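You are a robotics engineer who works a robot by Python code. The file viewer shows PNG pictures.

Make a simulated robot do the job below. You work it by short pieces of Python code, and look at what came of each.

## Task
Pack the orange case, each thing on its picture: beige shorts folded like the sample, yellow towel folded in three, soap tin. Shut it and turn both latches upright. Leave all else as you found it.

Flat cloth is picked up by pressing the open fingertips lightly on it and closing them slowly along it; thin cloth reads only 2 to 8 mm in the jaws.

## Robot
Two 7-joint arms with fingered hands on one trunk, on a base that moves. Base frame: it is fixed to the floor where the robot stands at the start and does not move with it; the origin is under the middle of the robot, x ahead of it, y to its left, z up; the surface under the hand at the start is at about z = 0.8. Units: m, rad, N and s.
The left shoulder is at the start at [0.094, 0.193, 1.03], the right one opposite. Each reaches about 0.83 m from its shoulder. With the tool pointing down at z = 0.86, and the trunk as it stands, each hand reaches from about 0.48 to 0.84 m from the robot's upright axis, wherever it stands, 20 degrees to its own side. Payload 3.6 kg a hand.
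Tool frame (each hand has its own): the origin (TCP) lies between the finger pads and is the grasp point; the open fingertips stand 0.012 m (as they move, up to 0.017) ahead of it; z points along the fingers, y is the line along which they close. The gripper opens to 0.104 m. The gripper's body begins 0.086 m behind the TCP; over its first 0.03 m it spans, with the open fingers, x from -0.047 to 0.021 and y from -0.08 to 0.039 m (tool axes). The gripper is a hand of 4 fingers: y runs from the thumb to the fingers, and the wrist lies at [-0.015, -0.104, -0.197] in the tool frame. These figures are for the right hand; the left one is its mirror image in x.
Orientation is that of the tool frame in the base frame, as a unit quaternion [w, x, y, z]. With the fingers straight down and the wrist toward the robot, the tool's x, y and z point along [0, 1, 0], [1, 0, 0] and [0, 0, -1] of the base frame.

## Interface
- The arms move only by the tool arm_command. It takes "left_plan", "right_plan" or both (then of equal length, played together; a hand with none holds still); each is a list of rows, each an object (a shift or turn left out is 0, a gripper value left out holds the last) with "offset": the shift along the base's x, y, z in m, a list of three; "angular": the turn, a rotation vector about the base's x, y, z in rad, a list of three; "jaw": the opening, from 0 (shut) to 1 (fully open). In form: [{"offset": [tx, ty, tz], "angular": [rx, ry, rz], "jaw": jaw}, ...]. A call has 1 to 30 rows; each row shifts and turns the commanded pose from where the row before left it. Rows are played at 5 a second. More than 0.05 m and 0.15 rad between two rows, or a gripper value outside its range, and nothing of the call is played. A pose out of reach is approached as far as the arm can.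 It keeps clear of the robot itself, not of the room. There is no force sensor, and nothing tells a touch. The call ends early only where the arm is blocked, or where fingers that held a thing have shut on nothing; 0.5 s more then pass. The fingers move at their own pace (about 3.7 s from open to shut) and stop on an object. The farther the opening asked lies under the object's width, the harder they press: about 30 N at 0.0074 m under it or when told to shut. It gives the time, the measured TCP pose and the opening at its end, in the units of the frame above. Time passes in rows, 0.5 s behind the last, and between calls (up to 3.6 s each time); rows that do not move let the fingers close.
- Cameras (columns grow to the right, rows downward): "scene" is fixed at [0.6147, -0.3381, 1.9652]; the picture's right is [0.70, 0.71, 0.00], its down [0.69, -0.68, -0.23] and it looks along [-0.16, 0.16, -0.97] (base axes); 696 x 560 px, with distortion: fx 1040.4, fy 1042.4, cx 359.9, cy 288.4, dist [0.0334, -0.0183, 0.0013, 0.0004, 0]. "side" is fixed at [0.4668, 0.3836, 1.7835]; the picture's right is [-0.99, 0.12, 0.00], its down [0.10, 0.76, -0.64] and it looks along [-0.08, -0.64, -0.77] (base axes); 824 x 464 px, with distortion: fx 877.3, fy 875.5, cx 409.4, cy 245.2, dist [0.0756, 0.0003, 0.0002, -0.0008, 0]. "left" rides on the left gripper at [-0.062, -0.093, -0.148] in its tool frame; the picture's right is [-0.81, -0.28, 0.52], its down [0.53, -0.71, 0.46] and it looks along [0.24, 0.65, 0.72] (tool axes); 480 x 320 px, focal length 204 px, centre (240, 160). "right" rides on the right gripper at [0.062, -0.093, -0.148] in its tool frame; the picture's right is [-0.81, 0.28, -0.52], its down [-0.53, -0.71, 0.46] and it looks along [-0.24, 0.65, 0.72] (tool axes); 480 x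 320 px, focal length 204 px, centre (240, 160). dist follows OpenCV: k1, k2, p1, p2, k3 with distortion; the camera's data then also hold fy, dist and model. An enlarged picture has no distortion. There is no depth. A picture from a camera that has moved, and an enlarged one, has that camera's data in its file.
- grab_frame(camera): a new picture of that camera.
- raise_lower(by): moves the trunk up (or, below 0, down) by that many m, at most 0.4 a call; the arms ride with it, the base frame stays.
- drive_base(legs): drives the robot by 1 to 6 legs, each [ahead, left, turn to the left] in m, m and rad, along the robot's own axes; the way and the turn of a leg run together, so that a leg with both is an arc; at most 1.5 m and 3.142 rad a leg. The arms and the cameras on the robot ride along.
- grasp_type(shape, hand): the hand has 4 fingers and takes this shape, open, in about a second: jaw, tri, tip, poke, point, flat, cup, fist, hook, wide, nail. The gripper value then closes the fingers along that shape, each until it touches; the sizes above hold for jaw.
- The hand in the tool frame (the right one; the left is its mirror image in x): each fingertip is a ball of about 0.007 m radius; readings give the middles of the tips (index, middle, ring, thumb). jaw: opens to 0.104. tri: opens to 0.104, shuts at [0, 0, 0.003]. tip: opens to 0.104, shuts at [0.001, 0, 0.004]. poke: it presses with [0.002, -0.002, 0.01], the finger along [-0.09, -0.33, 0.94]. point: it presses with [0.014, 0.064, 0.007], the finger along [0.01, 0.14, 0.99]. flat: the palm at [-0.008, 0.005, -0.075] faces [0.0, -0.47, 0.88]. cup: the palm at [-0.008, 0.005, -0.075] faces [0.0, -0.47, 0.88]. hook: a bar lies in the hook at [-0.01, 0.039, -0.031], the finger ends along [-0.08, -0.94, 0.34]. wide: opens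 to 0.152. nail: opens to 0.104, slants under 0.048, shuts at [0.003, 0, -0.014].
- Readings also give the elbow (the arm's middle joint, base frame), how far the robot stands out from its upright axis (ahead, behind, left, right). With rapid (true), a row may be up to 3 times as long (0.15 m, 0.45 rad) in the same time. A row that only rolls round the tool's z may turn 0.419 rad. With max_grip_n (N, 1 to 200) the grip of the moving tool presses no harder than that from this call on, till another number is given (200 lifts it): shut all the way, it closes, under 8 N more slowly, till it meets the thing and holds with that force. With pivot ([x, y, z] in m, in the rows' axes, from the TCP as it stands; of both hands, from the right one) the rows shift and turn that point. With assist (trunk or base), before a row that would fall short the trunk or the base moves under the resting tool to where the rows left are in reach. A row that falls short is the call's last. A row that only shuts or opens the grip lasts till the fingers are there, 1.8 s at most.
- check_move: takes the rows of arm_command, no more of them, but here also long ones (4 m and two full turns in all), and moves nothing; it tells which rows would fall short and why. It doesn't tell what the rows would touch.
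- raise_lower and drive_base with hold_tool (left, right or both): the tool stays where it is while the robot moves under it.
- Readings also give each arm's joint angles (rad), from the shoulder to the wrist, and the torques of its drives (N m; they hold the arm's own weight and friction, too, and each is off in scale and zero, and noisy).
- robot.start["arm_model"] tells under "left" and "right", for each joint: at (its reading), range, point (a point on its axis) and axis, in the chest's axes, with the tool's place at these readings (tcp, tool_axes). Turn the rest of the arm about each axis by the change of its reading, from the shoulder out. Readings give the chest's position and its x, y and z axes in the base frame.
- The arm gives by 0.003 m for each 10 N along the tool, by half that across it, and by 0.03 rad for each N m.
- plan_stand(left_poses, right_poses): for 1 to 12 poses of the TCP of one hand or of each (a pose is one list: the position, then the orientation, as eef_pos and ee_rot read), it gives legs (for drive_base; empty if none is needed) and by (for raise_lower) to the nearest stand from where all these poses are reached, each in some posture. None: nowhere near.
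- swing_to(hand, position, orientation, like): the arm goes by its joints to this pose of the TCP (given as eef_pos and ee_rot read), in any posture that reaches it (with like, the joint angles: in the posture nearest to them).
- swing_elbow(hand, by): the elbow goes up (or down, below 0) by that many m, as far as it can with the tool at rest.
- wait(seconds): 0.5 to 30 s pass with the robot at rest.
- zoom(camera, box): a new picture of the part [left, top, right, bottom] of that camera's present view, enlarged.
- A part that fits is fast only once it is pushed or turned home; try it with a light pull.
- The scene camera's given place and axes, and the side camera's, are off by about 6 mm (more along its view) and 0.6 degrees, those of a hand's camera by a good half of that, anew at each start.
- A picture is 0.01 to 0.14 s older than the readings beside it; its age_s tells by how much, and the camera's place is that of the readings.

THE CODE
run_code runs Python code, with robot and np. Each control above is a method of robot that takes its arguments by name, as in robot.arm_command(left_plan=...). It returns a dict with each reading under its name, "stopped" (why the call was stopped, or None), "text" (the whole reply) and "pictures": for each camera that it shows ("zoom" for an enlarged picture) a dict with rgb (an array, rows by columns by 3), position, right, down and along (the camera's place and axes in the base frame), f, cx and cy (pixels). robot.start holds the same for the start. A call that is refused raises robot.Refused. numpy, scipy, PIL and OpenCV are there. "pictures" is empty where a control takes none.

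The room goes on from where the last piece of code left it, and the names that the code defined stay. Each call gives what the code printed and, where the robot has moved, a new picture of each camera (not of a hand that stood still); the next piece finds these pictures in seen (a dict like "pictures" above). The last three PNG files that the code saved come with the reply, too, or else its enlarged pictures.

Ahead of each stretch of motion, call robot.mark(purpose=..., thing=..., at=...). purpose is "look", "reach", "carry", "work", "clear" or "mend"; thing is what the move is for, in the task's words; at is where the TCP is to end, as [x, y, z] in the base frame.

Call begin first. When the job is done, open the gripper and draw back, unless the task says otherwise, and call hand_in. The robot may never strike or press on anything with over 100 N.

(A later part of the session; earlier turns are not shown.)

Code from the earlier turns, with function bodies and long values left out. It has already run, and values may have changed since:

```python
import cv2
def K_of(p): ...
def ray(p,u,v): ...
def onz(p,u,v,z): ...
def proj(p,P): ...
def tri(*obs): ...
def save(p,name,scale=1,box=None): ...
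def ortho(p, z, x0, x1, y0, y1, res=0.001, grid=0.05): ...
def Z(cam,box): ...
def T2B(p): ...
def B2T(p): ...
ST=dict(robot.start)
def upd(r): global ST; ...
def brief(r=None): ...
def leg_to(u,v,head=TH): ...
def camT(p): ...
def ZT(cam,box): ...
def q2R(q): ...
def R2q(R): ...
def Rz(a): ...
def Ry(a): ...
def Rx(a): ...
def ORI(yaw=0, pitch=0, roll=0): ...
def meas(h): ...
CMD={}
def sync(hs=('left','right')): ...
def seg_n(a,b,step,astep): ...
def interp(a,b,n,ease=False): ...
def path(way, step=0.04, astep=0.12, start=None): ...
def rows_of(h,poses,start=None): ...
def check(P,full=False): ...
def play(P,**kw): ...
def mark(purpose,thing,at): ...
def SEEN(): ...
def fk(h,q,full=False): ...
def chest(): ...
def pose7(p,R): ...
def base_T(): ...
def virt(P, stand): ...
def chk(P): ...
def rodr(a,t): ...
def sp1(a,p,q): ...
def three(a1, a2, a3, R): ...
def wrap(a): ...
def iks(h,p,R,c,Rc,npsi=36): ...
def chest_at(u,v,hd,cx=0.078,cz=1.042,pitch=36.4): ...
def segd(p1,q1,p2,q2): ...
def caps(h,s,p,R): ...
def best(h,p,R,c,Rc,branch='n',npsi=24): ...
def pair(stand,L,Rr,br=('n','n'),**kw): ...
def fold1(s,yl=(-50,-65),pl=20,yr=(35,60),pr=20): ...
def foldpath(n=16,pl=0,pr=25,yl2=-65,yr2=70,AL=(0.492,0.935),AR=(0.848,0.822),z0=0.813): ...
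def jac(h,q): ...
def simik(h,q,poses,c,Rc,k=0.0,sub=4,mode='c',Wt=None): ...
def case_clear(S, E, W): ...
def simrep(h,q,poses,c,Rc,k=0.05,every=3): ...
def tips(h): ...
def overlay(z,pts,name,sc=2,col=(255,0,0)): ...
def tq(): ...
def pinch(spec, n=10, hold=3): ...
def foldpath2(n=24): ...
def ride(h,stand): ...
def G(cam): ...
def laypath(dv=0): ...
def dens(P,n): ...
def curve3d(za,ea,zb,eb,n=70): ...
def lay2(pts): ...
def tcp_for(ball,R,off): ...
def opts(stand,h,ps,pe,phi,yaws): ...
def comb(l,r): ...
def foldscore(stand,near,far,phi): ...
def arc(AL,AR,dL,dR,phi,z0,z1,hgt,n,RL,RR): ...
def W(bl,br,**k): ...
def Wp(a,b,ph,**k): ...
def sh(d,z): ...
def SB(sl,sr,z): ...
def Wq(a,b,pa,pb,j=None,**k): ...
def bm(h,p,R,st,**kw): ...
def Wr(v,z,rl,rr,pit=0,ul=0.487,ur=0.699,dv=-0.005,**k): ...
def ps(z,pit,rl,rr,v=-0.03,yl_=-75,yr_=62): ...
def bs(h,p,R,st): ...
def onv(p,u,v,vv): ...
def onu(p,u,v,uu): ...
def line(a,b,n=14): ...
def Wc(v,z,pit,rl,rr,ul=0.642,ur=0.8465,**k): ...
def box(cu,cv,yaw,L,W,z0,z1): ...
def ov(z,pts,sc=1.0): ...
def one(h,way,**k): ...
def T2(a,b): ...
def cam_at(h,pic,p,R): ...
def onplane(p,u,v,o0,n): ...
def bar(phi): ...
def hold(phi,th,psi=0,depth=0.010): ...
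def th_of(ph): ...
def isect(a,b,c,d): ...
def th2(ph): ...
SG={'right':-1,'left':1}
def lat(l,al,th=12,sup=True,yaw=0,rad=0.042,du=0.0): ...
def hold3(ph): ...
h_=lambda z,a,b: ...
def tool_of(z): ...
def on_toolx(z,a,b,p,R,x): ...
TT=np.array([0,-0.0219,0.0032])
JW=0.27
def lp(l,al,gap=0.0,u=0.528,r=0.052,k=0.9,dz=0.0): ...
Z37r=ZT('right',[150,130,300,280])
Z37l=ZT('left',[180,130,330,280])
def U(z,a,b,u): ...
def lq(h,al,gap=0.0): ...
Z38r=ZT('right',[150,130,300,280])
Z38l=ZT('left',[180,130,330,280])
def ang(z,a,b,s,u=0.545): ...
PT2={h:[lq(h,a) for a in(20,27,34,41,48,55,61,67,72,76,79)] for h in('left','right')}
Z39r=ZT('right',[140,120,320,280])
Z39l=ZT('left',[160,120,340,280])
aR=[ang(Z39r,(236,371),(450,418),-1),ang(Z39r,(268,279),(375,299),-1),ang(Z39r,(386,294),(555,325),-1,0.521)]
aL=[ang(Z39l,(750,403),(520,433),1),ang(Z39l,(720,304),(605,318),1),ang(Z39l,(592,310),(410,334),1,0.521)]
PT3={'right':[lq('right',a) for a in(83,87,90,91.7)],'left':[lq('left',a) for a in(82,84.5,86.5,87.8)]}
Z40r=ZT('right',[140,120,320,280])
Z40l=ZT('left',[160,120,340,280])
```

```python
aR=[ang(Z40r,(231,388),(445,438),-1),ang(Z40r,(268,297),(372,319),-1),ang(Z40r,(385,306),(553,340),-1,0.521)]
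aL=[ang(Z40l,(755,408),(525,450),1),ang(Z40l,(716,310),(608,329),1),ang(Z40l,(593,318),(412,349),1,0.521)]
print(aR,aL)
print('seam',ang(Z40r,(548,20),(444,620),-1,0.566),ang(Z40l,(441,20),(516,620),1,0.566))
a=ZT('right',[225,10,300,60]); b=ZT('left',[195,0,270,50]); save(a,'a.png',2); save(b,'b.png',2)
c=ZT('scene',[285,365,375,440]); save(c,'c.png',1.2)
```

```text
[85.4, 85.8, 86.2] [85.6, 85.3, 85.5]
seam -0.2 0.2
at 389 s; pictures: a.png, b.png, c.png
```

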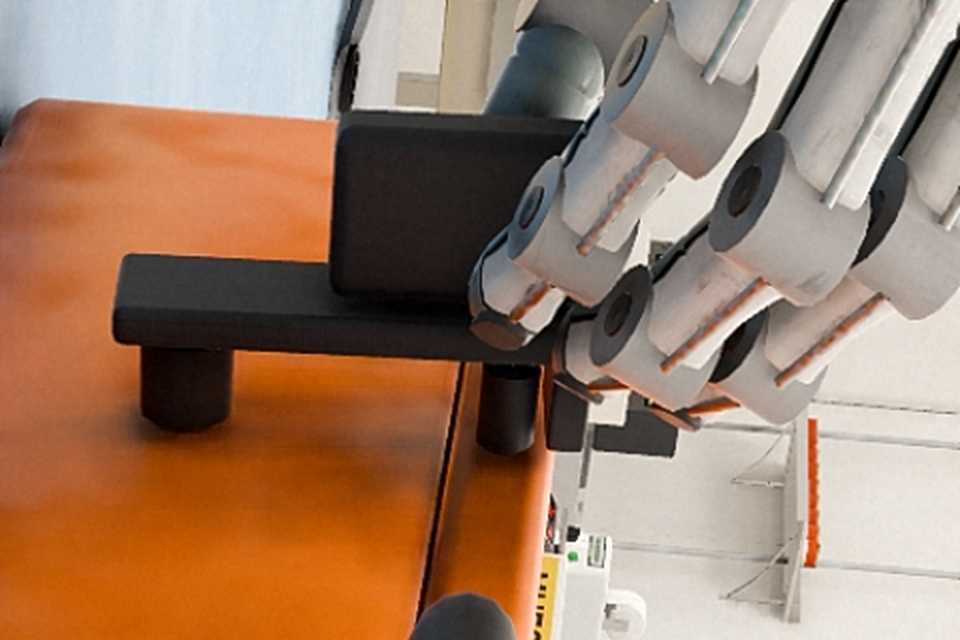

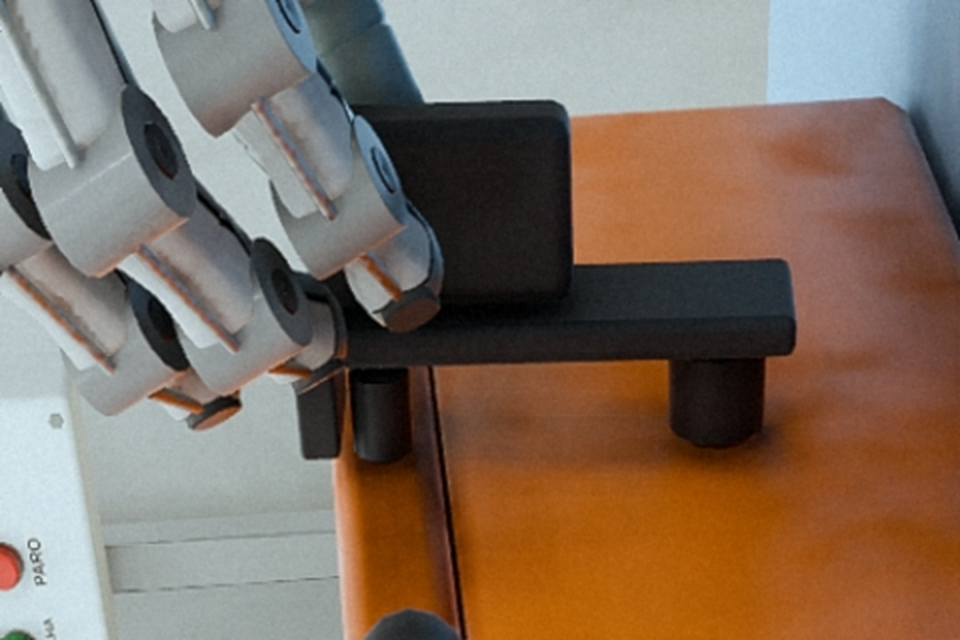

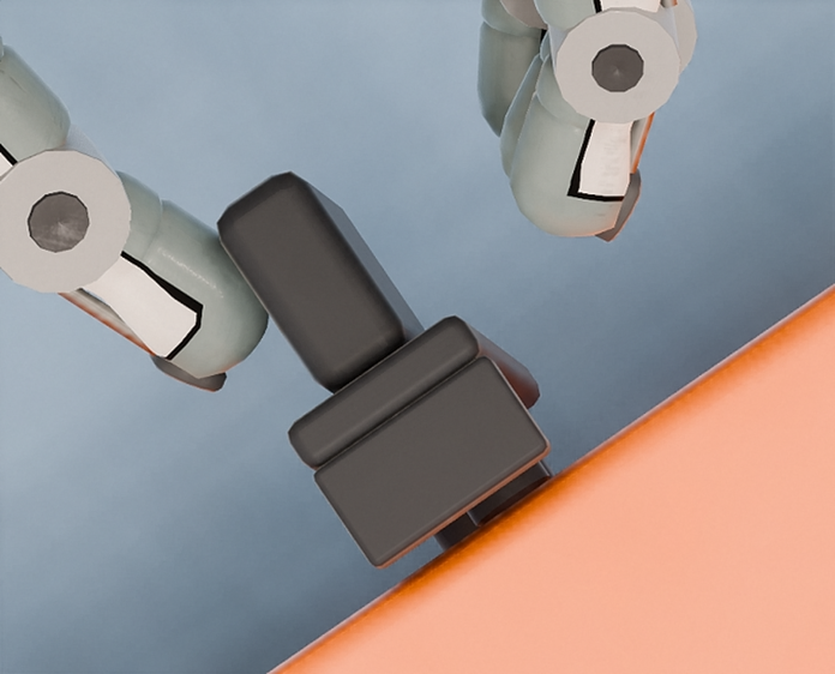

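```python
def lq2(h,al,k0):
    # position of the turn al, roll kept as it is
    p,R,j=lq(h,al); p0,R0_,_=lq(h,k0); return (p+R@TT-R0_@TT,R0_,j)
PT4={'right':[lq2('right',a,91.7) for a in(94,96,97.5)],'left':[lq2('left',a,87.8) for a in(90,92,93.8)]}
mark('work','both latches',PT4['right'][-1][0])
r=play(PT4); tq()
Z41r=ZT('right',[140,120,320,280]); Z41l=ZT('left',[160,120,340,280])
save(Z41r,'a.png',2); save(Z41l,'b.png',2)
```

```text
err {'right': (array([-0.0012, -0.0036, -0.0012]), 0.004), 'left': (array([ 0.0005,  0.0028, -0.0003]), 0.008)} w {'right': 0.0281, 'left': 0.0304} t 389.9
["left joints allow a turn about the tool's z of: [4.189, -4.887]", "right joints allow a turn about the tool's z of: [3.491, -4.014]"]
tqL [14.4, -6.16, 9.76, 1.6, 0.08, 0.27, 0.16] tqR [14.86, -6.15, 9.34, 1.25, 0.21, -0.42, 0.23]
tipsL [[-0.0061, 0.0209, 0.0038], [0.0114, 0.0203, 0.0042], [0.0273, 0.0216, -0.0002], [0.0, -0.0258, 0.0035]]
tipsR [[0.0053, 0.021, 0.004], [-0.0107, 0.021, 0.0036], [-0.0274, 0.0216, -0.0004], [-0.0004, -0.0261, 0.0046]]
at 390 s; pictures: scene, right, left, side, a.png, b.png
```

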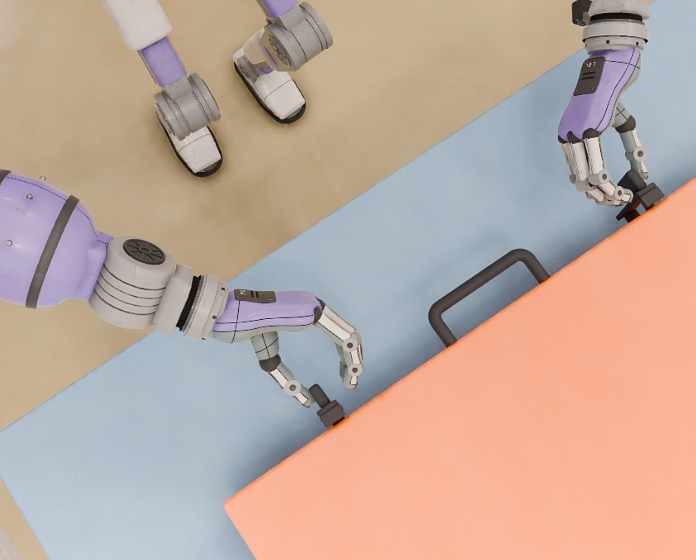

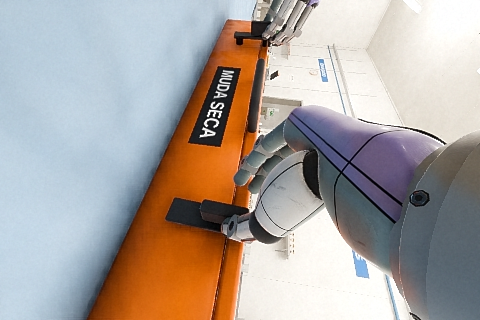

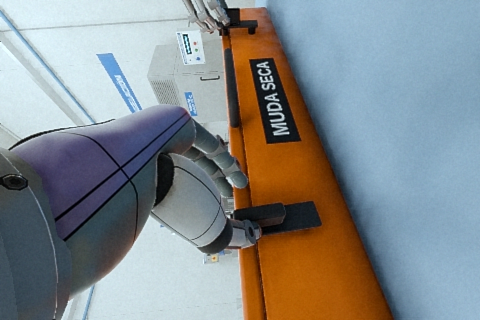

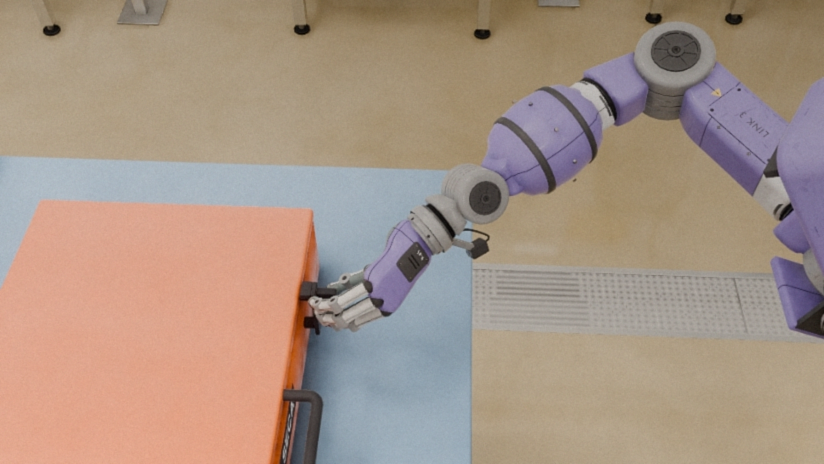

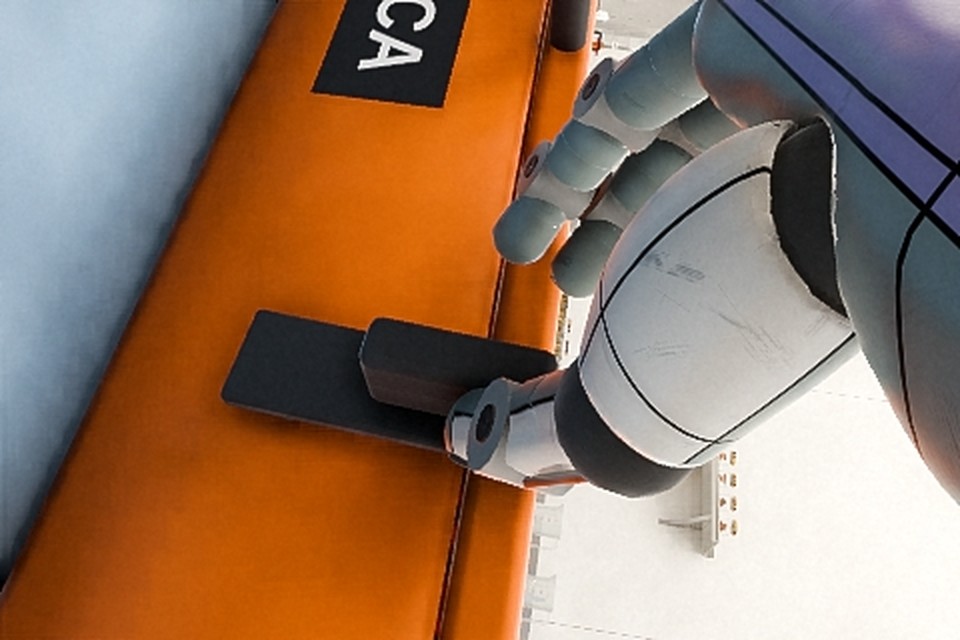

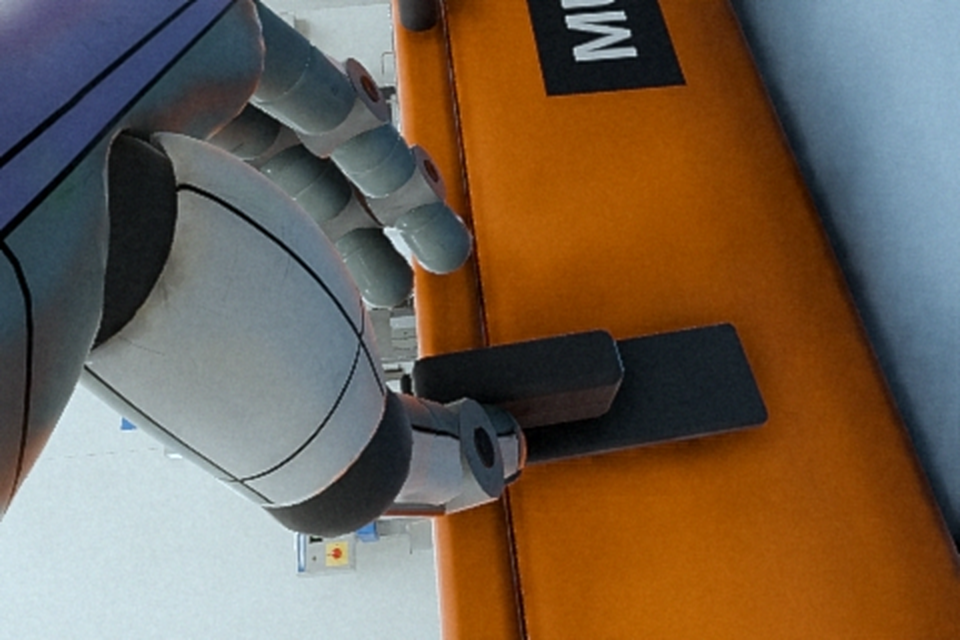

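```python
aR=[ang(Z41r,(224,401),(442,452),-1),ang(Z41r,(262,309),(368,331),-1),ang(Z41r,(381,318),(550,352),-1,0.521)]
aL=[ang(Z41l,(765,423),(530,464),1),ang(Z41l,(726,323),(618,341),1),ang(Z41l,(602,330),(420,360),1,0.521)]
print(aR,aL)
c=ZT('scene',[285,365,375,440]); save(c,'c.png',1.2)
print(ST['robot x, y, heading'],ST['chest position'])
```

```text
[85.6, 86.3, 86.5] [86.2, 86.0, 86.1]
[-0.1592, 0.0507, -0.179] [-0.0805, 0.0355, 1.0444]
at 390 s; pictures: c.png
```

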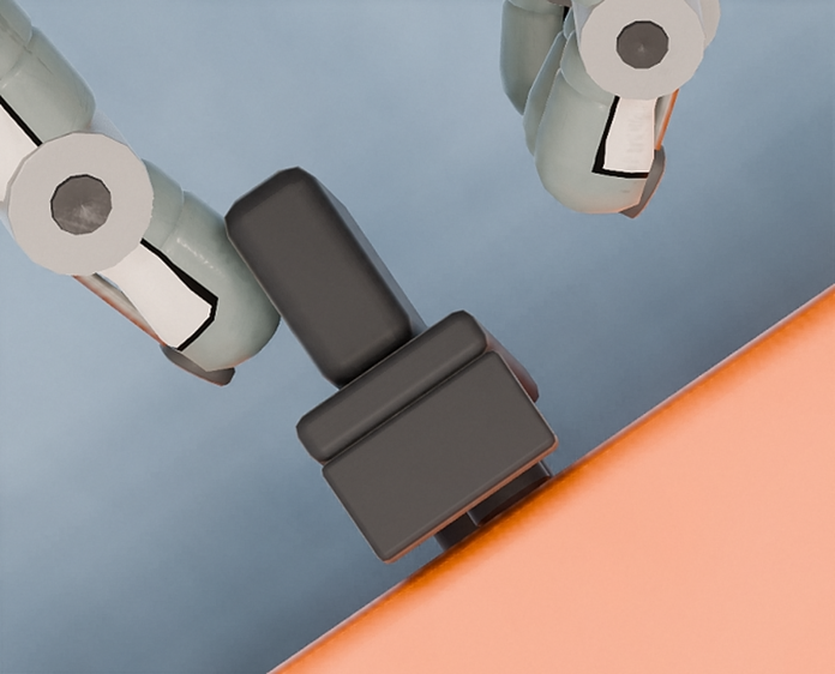

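```python
def inward(h,d): 
    p,R=CMD[h]; return (p+np.array([0,-SG[h]*d,0]),R,JW)
PT5={h:[inward(h,d) for d in(0.002,0.004,0.0055)] for h in('left','right')}
mark('work','both latches',PT5['right'][-1][0])
r=play(PT5,max_grip_n=200); tq()
Z42r=ZT('right',[140,120,320,280]); Z42l=ZT('left',[160,120,340,280])
save(Z42r,'a.png',2); save(Z42l,'b.png',2)
c=ZT('scene',[285,365,375,440]); save(c,'c.png',1.2)
```

```text
err {'left': (array([ 0.0004,  0.005 , -0.0009]), 0.012), 'right': (array([-0.0007, -0.0061, -0.001 ]), 0.008)} w {'left': 0.0294, 'right': 0.0294} t 391.0
["left joints allow a turn about the tool's z of: [4.189, -4.712]", "right joints allow a turn about the tool's z of: [3.491, -4.189]"]
tqL [15.8, -9.31, 10.0, 3.1, 0.17, 0.39, 0.24] tqR [14.96, -8.65, 11.64, 3.26, 0.33, -0.27, 0.31]
tipsL [[-0.0061, 0.0209, 0.0038], [0.0114, 0.0203, 0.0042], [0.0273, 0.0216, -0.0002], [0.0005, -0.0251, 0.0028]]
tipsR [[0.0053, 0.021, 0.004], [-0.0107, 0.021, 0.0036], [-0.0274, 0.0216, -0.0004], [-0.0003, -0.0249, 0.0024]]
at 391 s; pictures: scene, left, side, a.png, b.png, c.png
```

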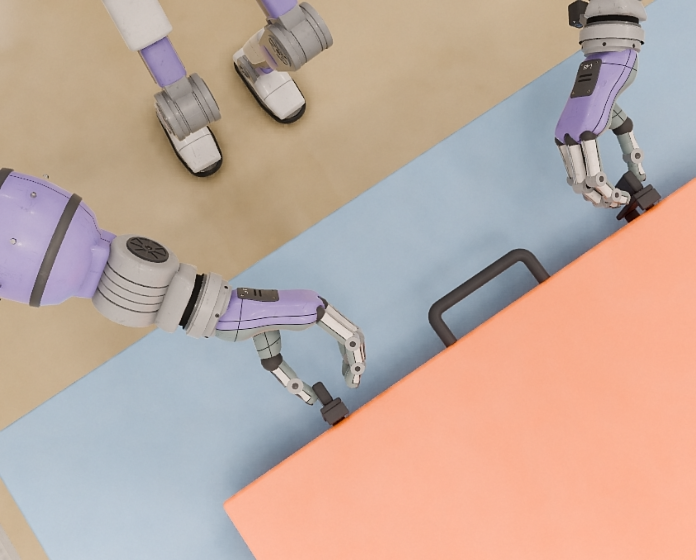

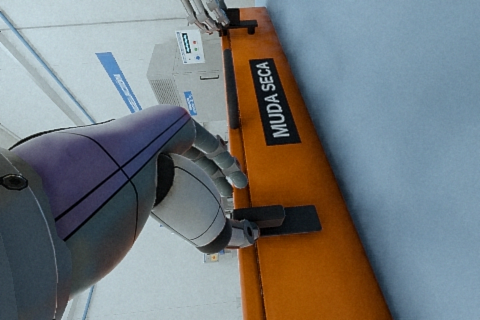

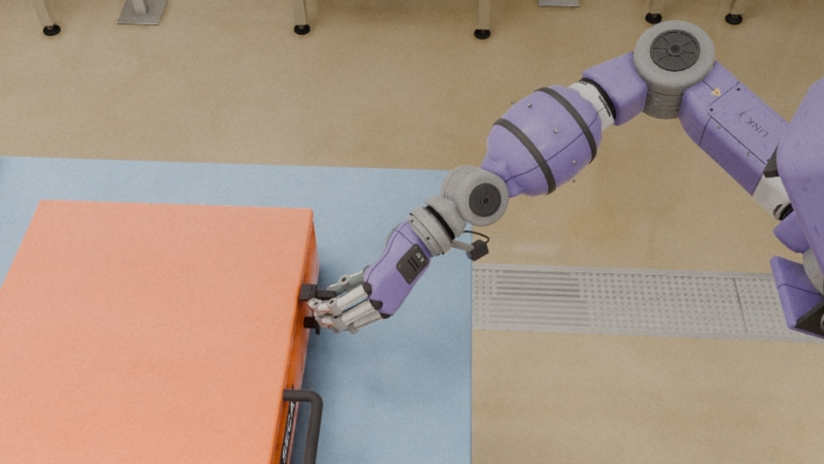

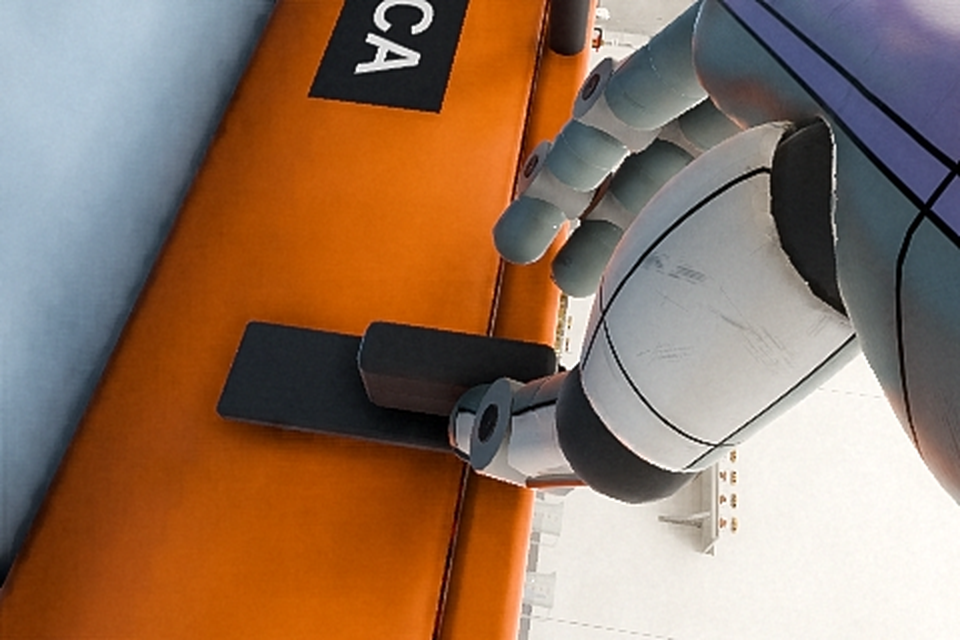

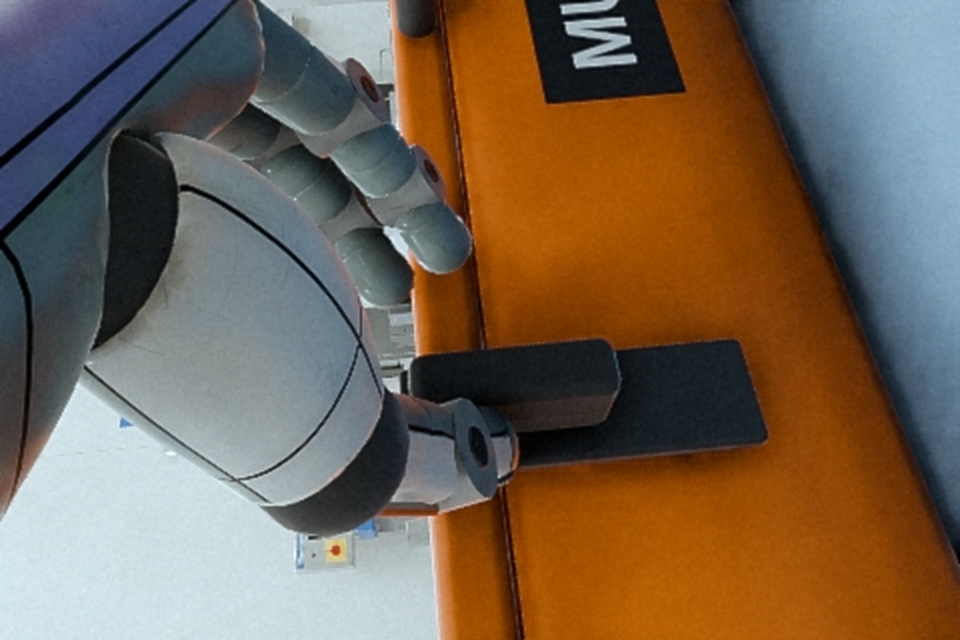

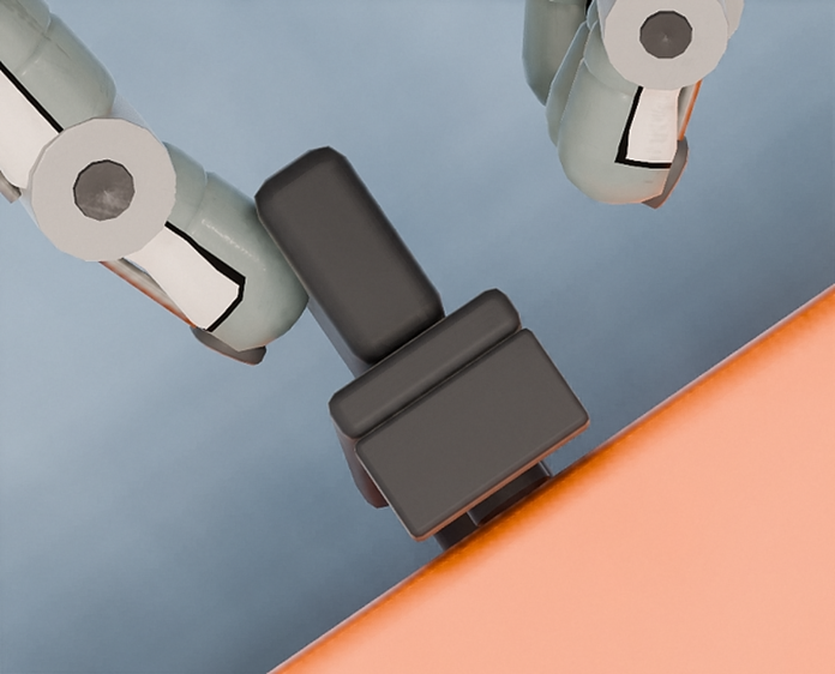

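```python
aR=[ang(Z42r,(221,416),(445,451),-1),ang(Z42r,(251,322),(362,336),-1),ang(Z42r,(378,322),(548,345),-1,0.521)]
aL=[ang(Z42l,(765,443),(525,467),1),ang(Z42l,(732,339),(618,350),1),ang(Z42l,(598,339),(420,356),1,0.521)]
print(aR,aL)
```

```text
[89.8, 91.1, 90.4] [90.2, 90.1, 90.2]
at 391 s; pictures: none, as the robot has not moved
```

```python
PC={}
for h in('left','right'):
    p,R=CMD[h]; s=SG[h]
    R2=ORI(0,55)@Rz(s*50)
    rows=[(p+np.array([0,s*0.005,0]),R,JW),(p+np.array([0,s*0.010,0]),R,1.0),(p+np.array([-0.006,s*0.012,0.002]),R,1.0),(p+np.array([-0.022,s*0.012,0.008]),R,1.0),(p+np.array([-0.045,s*0.012,0.018]),R,1.0)]
    tail=path([{h:(np.array([0.42,p[1]+s*0.03,0.985]),R2,1.0),'n':7}],start={h:rows[-1][:2]})[h]
    PC[h]=rows+tail
check(PC)
mark('clear','both latches',PC['right'][-1][0])
r=play(PC); print(brief())
F={k:G(k) for k in('scene','side','left','right')}
save(ZT('scene',[285,365,375,440]),'a.png'); save(ZT('scene',[596,150,696,235]),'b.png'); save(ZT('side',[260,250,380,350]),'c.png')
```

```text
every row is in reach
left fingertips at the last pose, as now bent (base frame): [[0.459, 0.13, 0.99], [0.468, 0.14, 1.001], [0.474, 0.149, 1.013], [0.452, 0.172, 0.971]]
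right fingertips at the last pose, as now bent (base frame): [[0.39, -0.246, 0.989], [0.395, -0.258, 1.0], [0.398, -0.268, 1.013], [0.368, -0.281, 0.969]]
err {'left': (array([0.0003, 0.0002, 0.0002]), 0.007), 'right': (array([-0.0018, -0.0006, -0.0005]), 0.002)} w {'left': 0.0987, 'right': 0.0983} t 393.9
["left joints allow a turn about the tool's z of: [0.0, -2.269]", "right joints allow a turn about the tool's z of: [2.269, 0.0]"]
stopped None t 393.9 base [-0.1592, 0.0507, -0.179] trunk [-0.26, 0.276]
left T [0.4203 0.2305 0.9852] q [0.194, 0.859, 0.227, 0.416] w 0.0987 j [2.981, 1.335, -2.349, 2.236, 0.241, -0.34, 0.808]
right T [ 0.4182 -0.1922  0.9845] q [0.446, 0.378, 0.803, 0.118] w 0.0983 j [2.937, 1.356, -2.304, 2.239, 0.26, -0.339, 0.773]
None
at 394 s; pictures: scene, right, left, side, a.png, b.png, c.png
```

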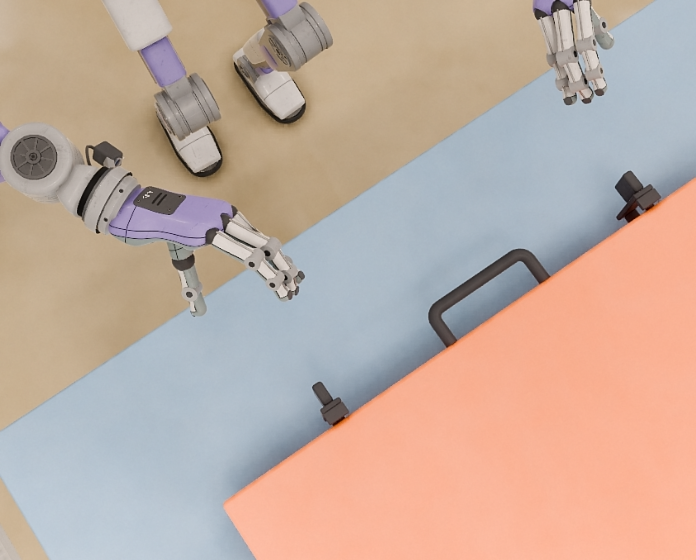

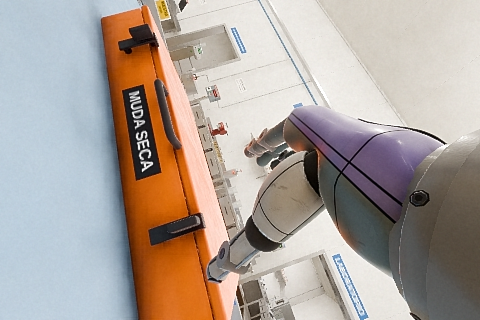

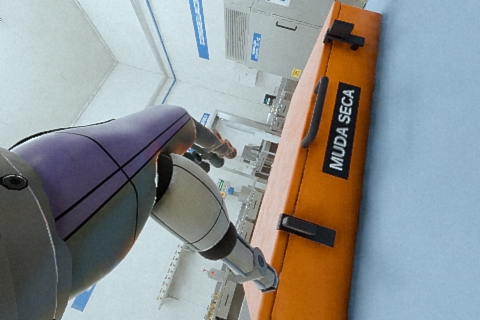

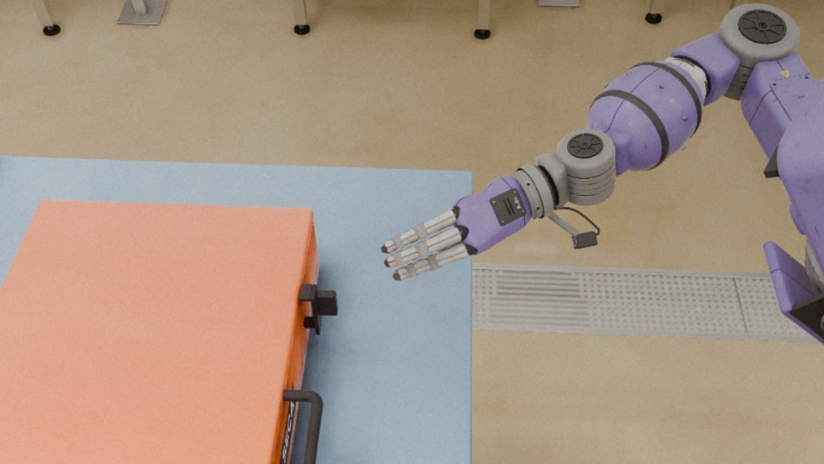

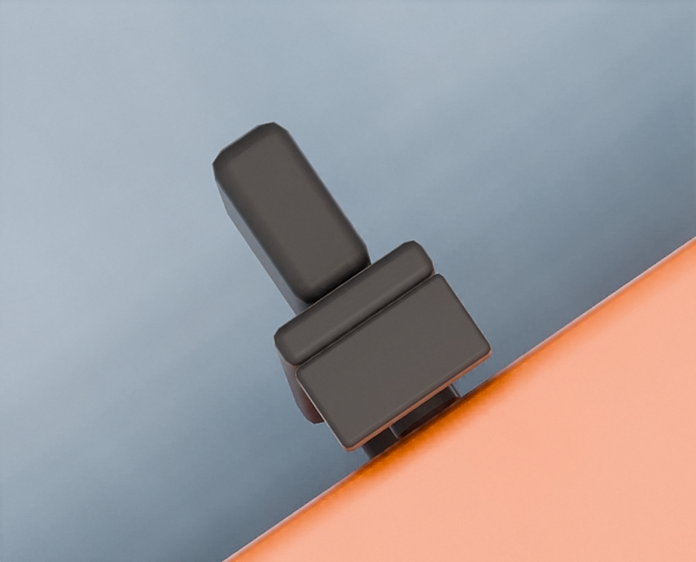

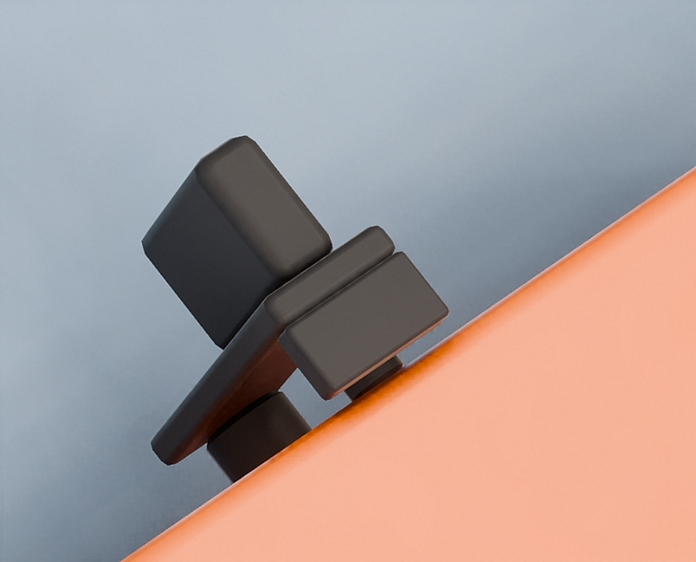

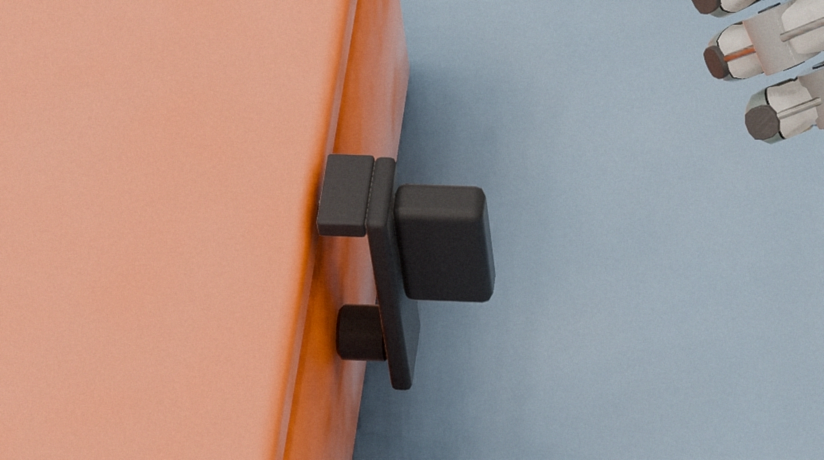

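```python
Zr=ZT('right',[130,195,235,265]); Zl=ZT('left',[255,195,360,265])
def axis_angle(z,s):
    g=z['rgb'].astype(float); m=((g.max(2)<95)&(g[...,0]-g[...,2]<22)).astype(np.uint8)
    m=cv2.morphologyEx(m,cv2.MORPH_OPEN,np.ones((7,7),np.uint8)); n,lab,st_,_=cv2.connectedComponentsWithStats(m); k=1+np.argmax(st_[1:,4])
    cs,_=cv2.findContours((lab==k).astype(np.uint8),cv2.RETR_EXTERNAL,cv2.CHAIN_APPROX_NONE)
    P=np.array([onu(z,a,b,0.545) for a,b in cs[0][:,0,:]]); P=P[(P[:,2]>0.85)&(P[:,2]<0.875)]
    out=[]
    for sel in(P[:,1]>P[:,1].mean(),P[:,1]<=P[:,1].mean()):
        out.append(round(90-s*np.degrees(np.arctan(np.polyfit(P[sel,2],P[sel,1],1)[0])),1))
    return out
print(axis_angle(Zr,-1),axis_angle(Zl,1))
save(Zr,'a.png',2); save(Zl,'b.png',2)
```

```text
[np.float64(89.0), np.float64(101.8)] [np.float64(90.5), np.float64(85.2)]
at 394 s; pictures: a.png, b.png
```

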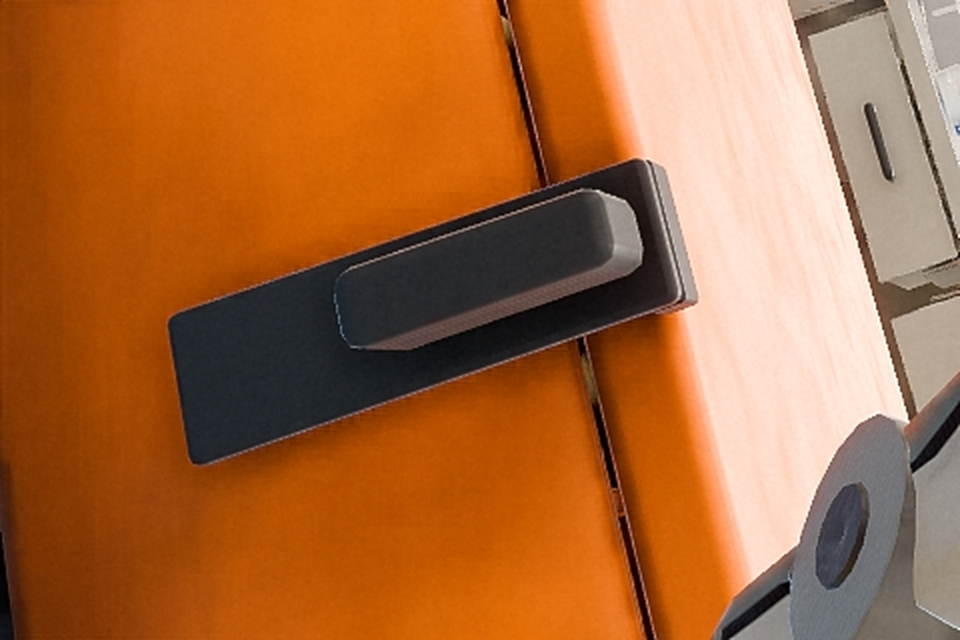

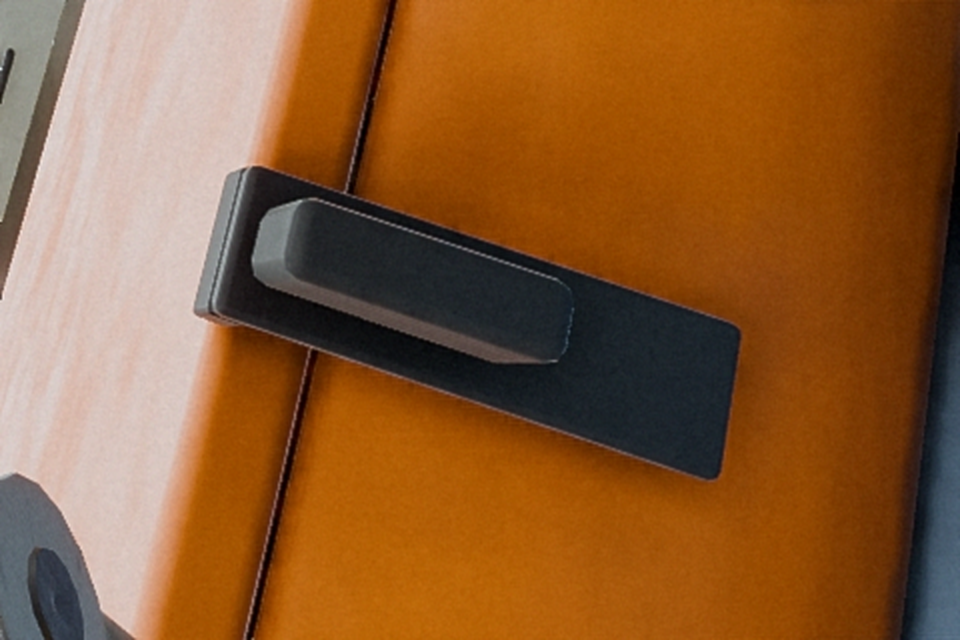

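```python
print(ang(Zr,(175,315),(636,158),-1),ang(Zr,(200,465),(675,303),-1),'seam',ang(Zr,(505,10),(647,630),-1,0.566))
print(ang(Zl,(733,324),(256,166),1),ang(Zl,(712,480),(222,317),1),'seam',ang(Zl,(391,10),(251,630),1,0.566))
```

```text
90.1 89.8 seam -0.4
90.0 89.8 seam 0.2
at 394 s; pictures: none, as the robot has not moved
```

Request:
hand_in()

```text
Handed in.
```

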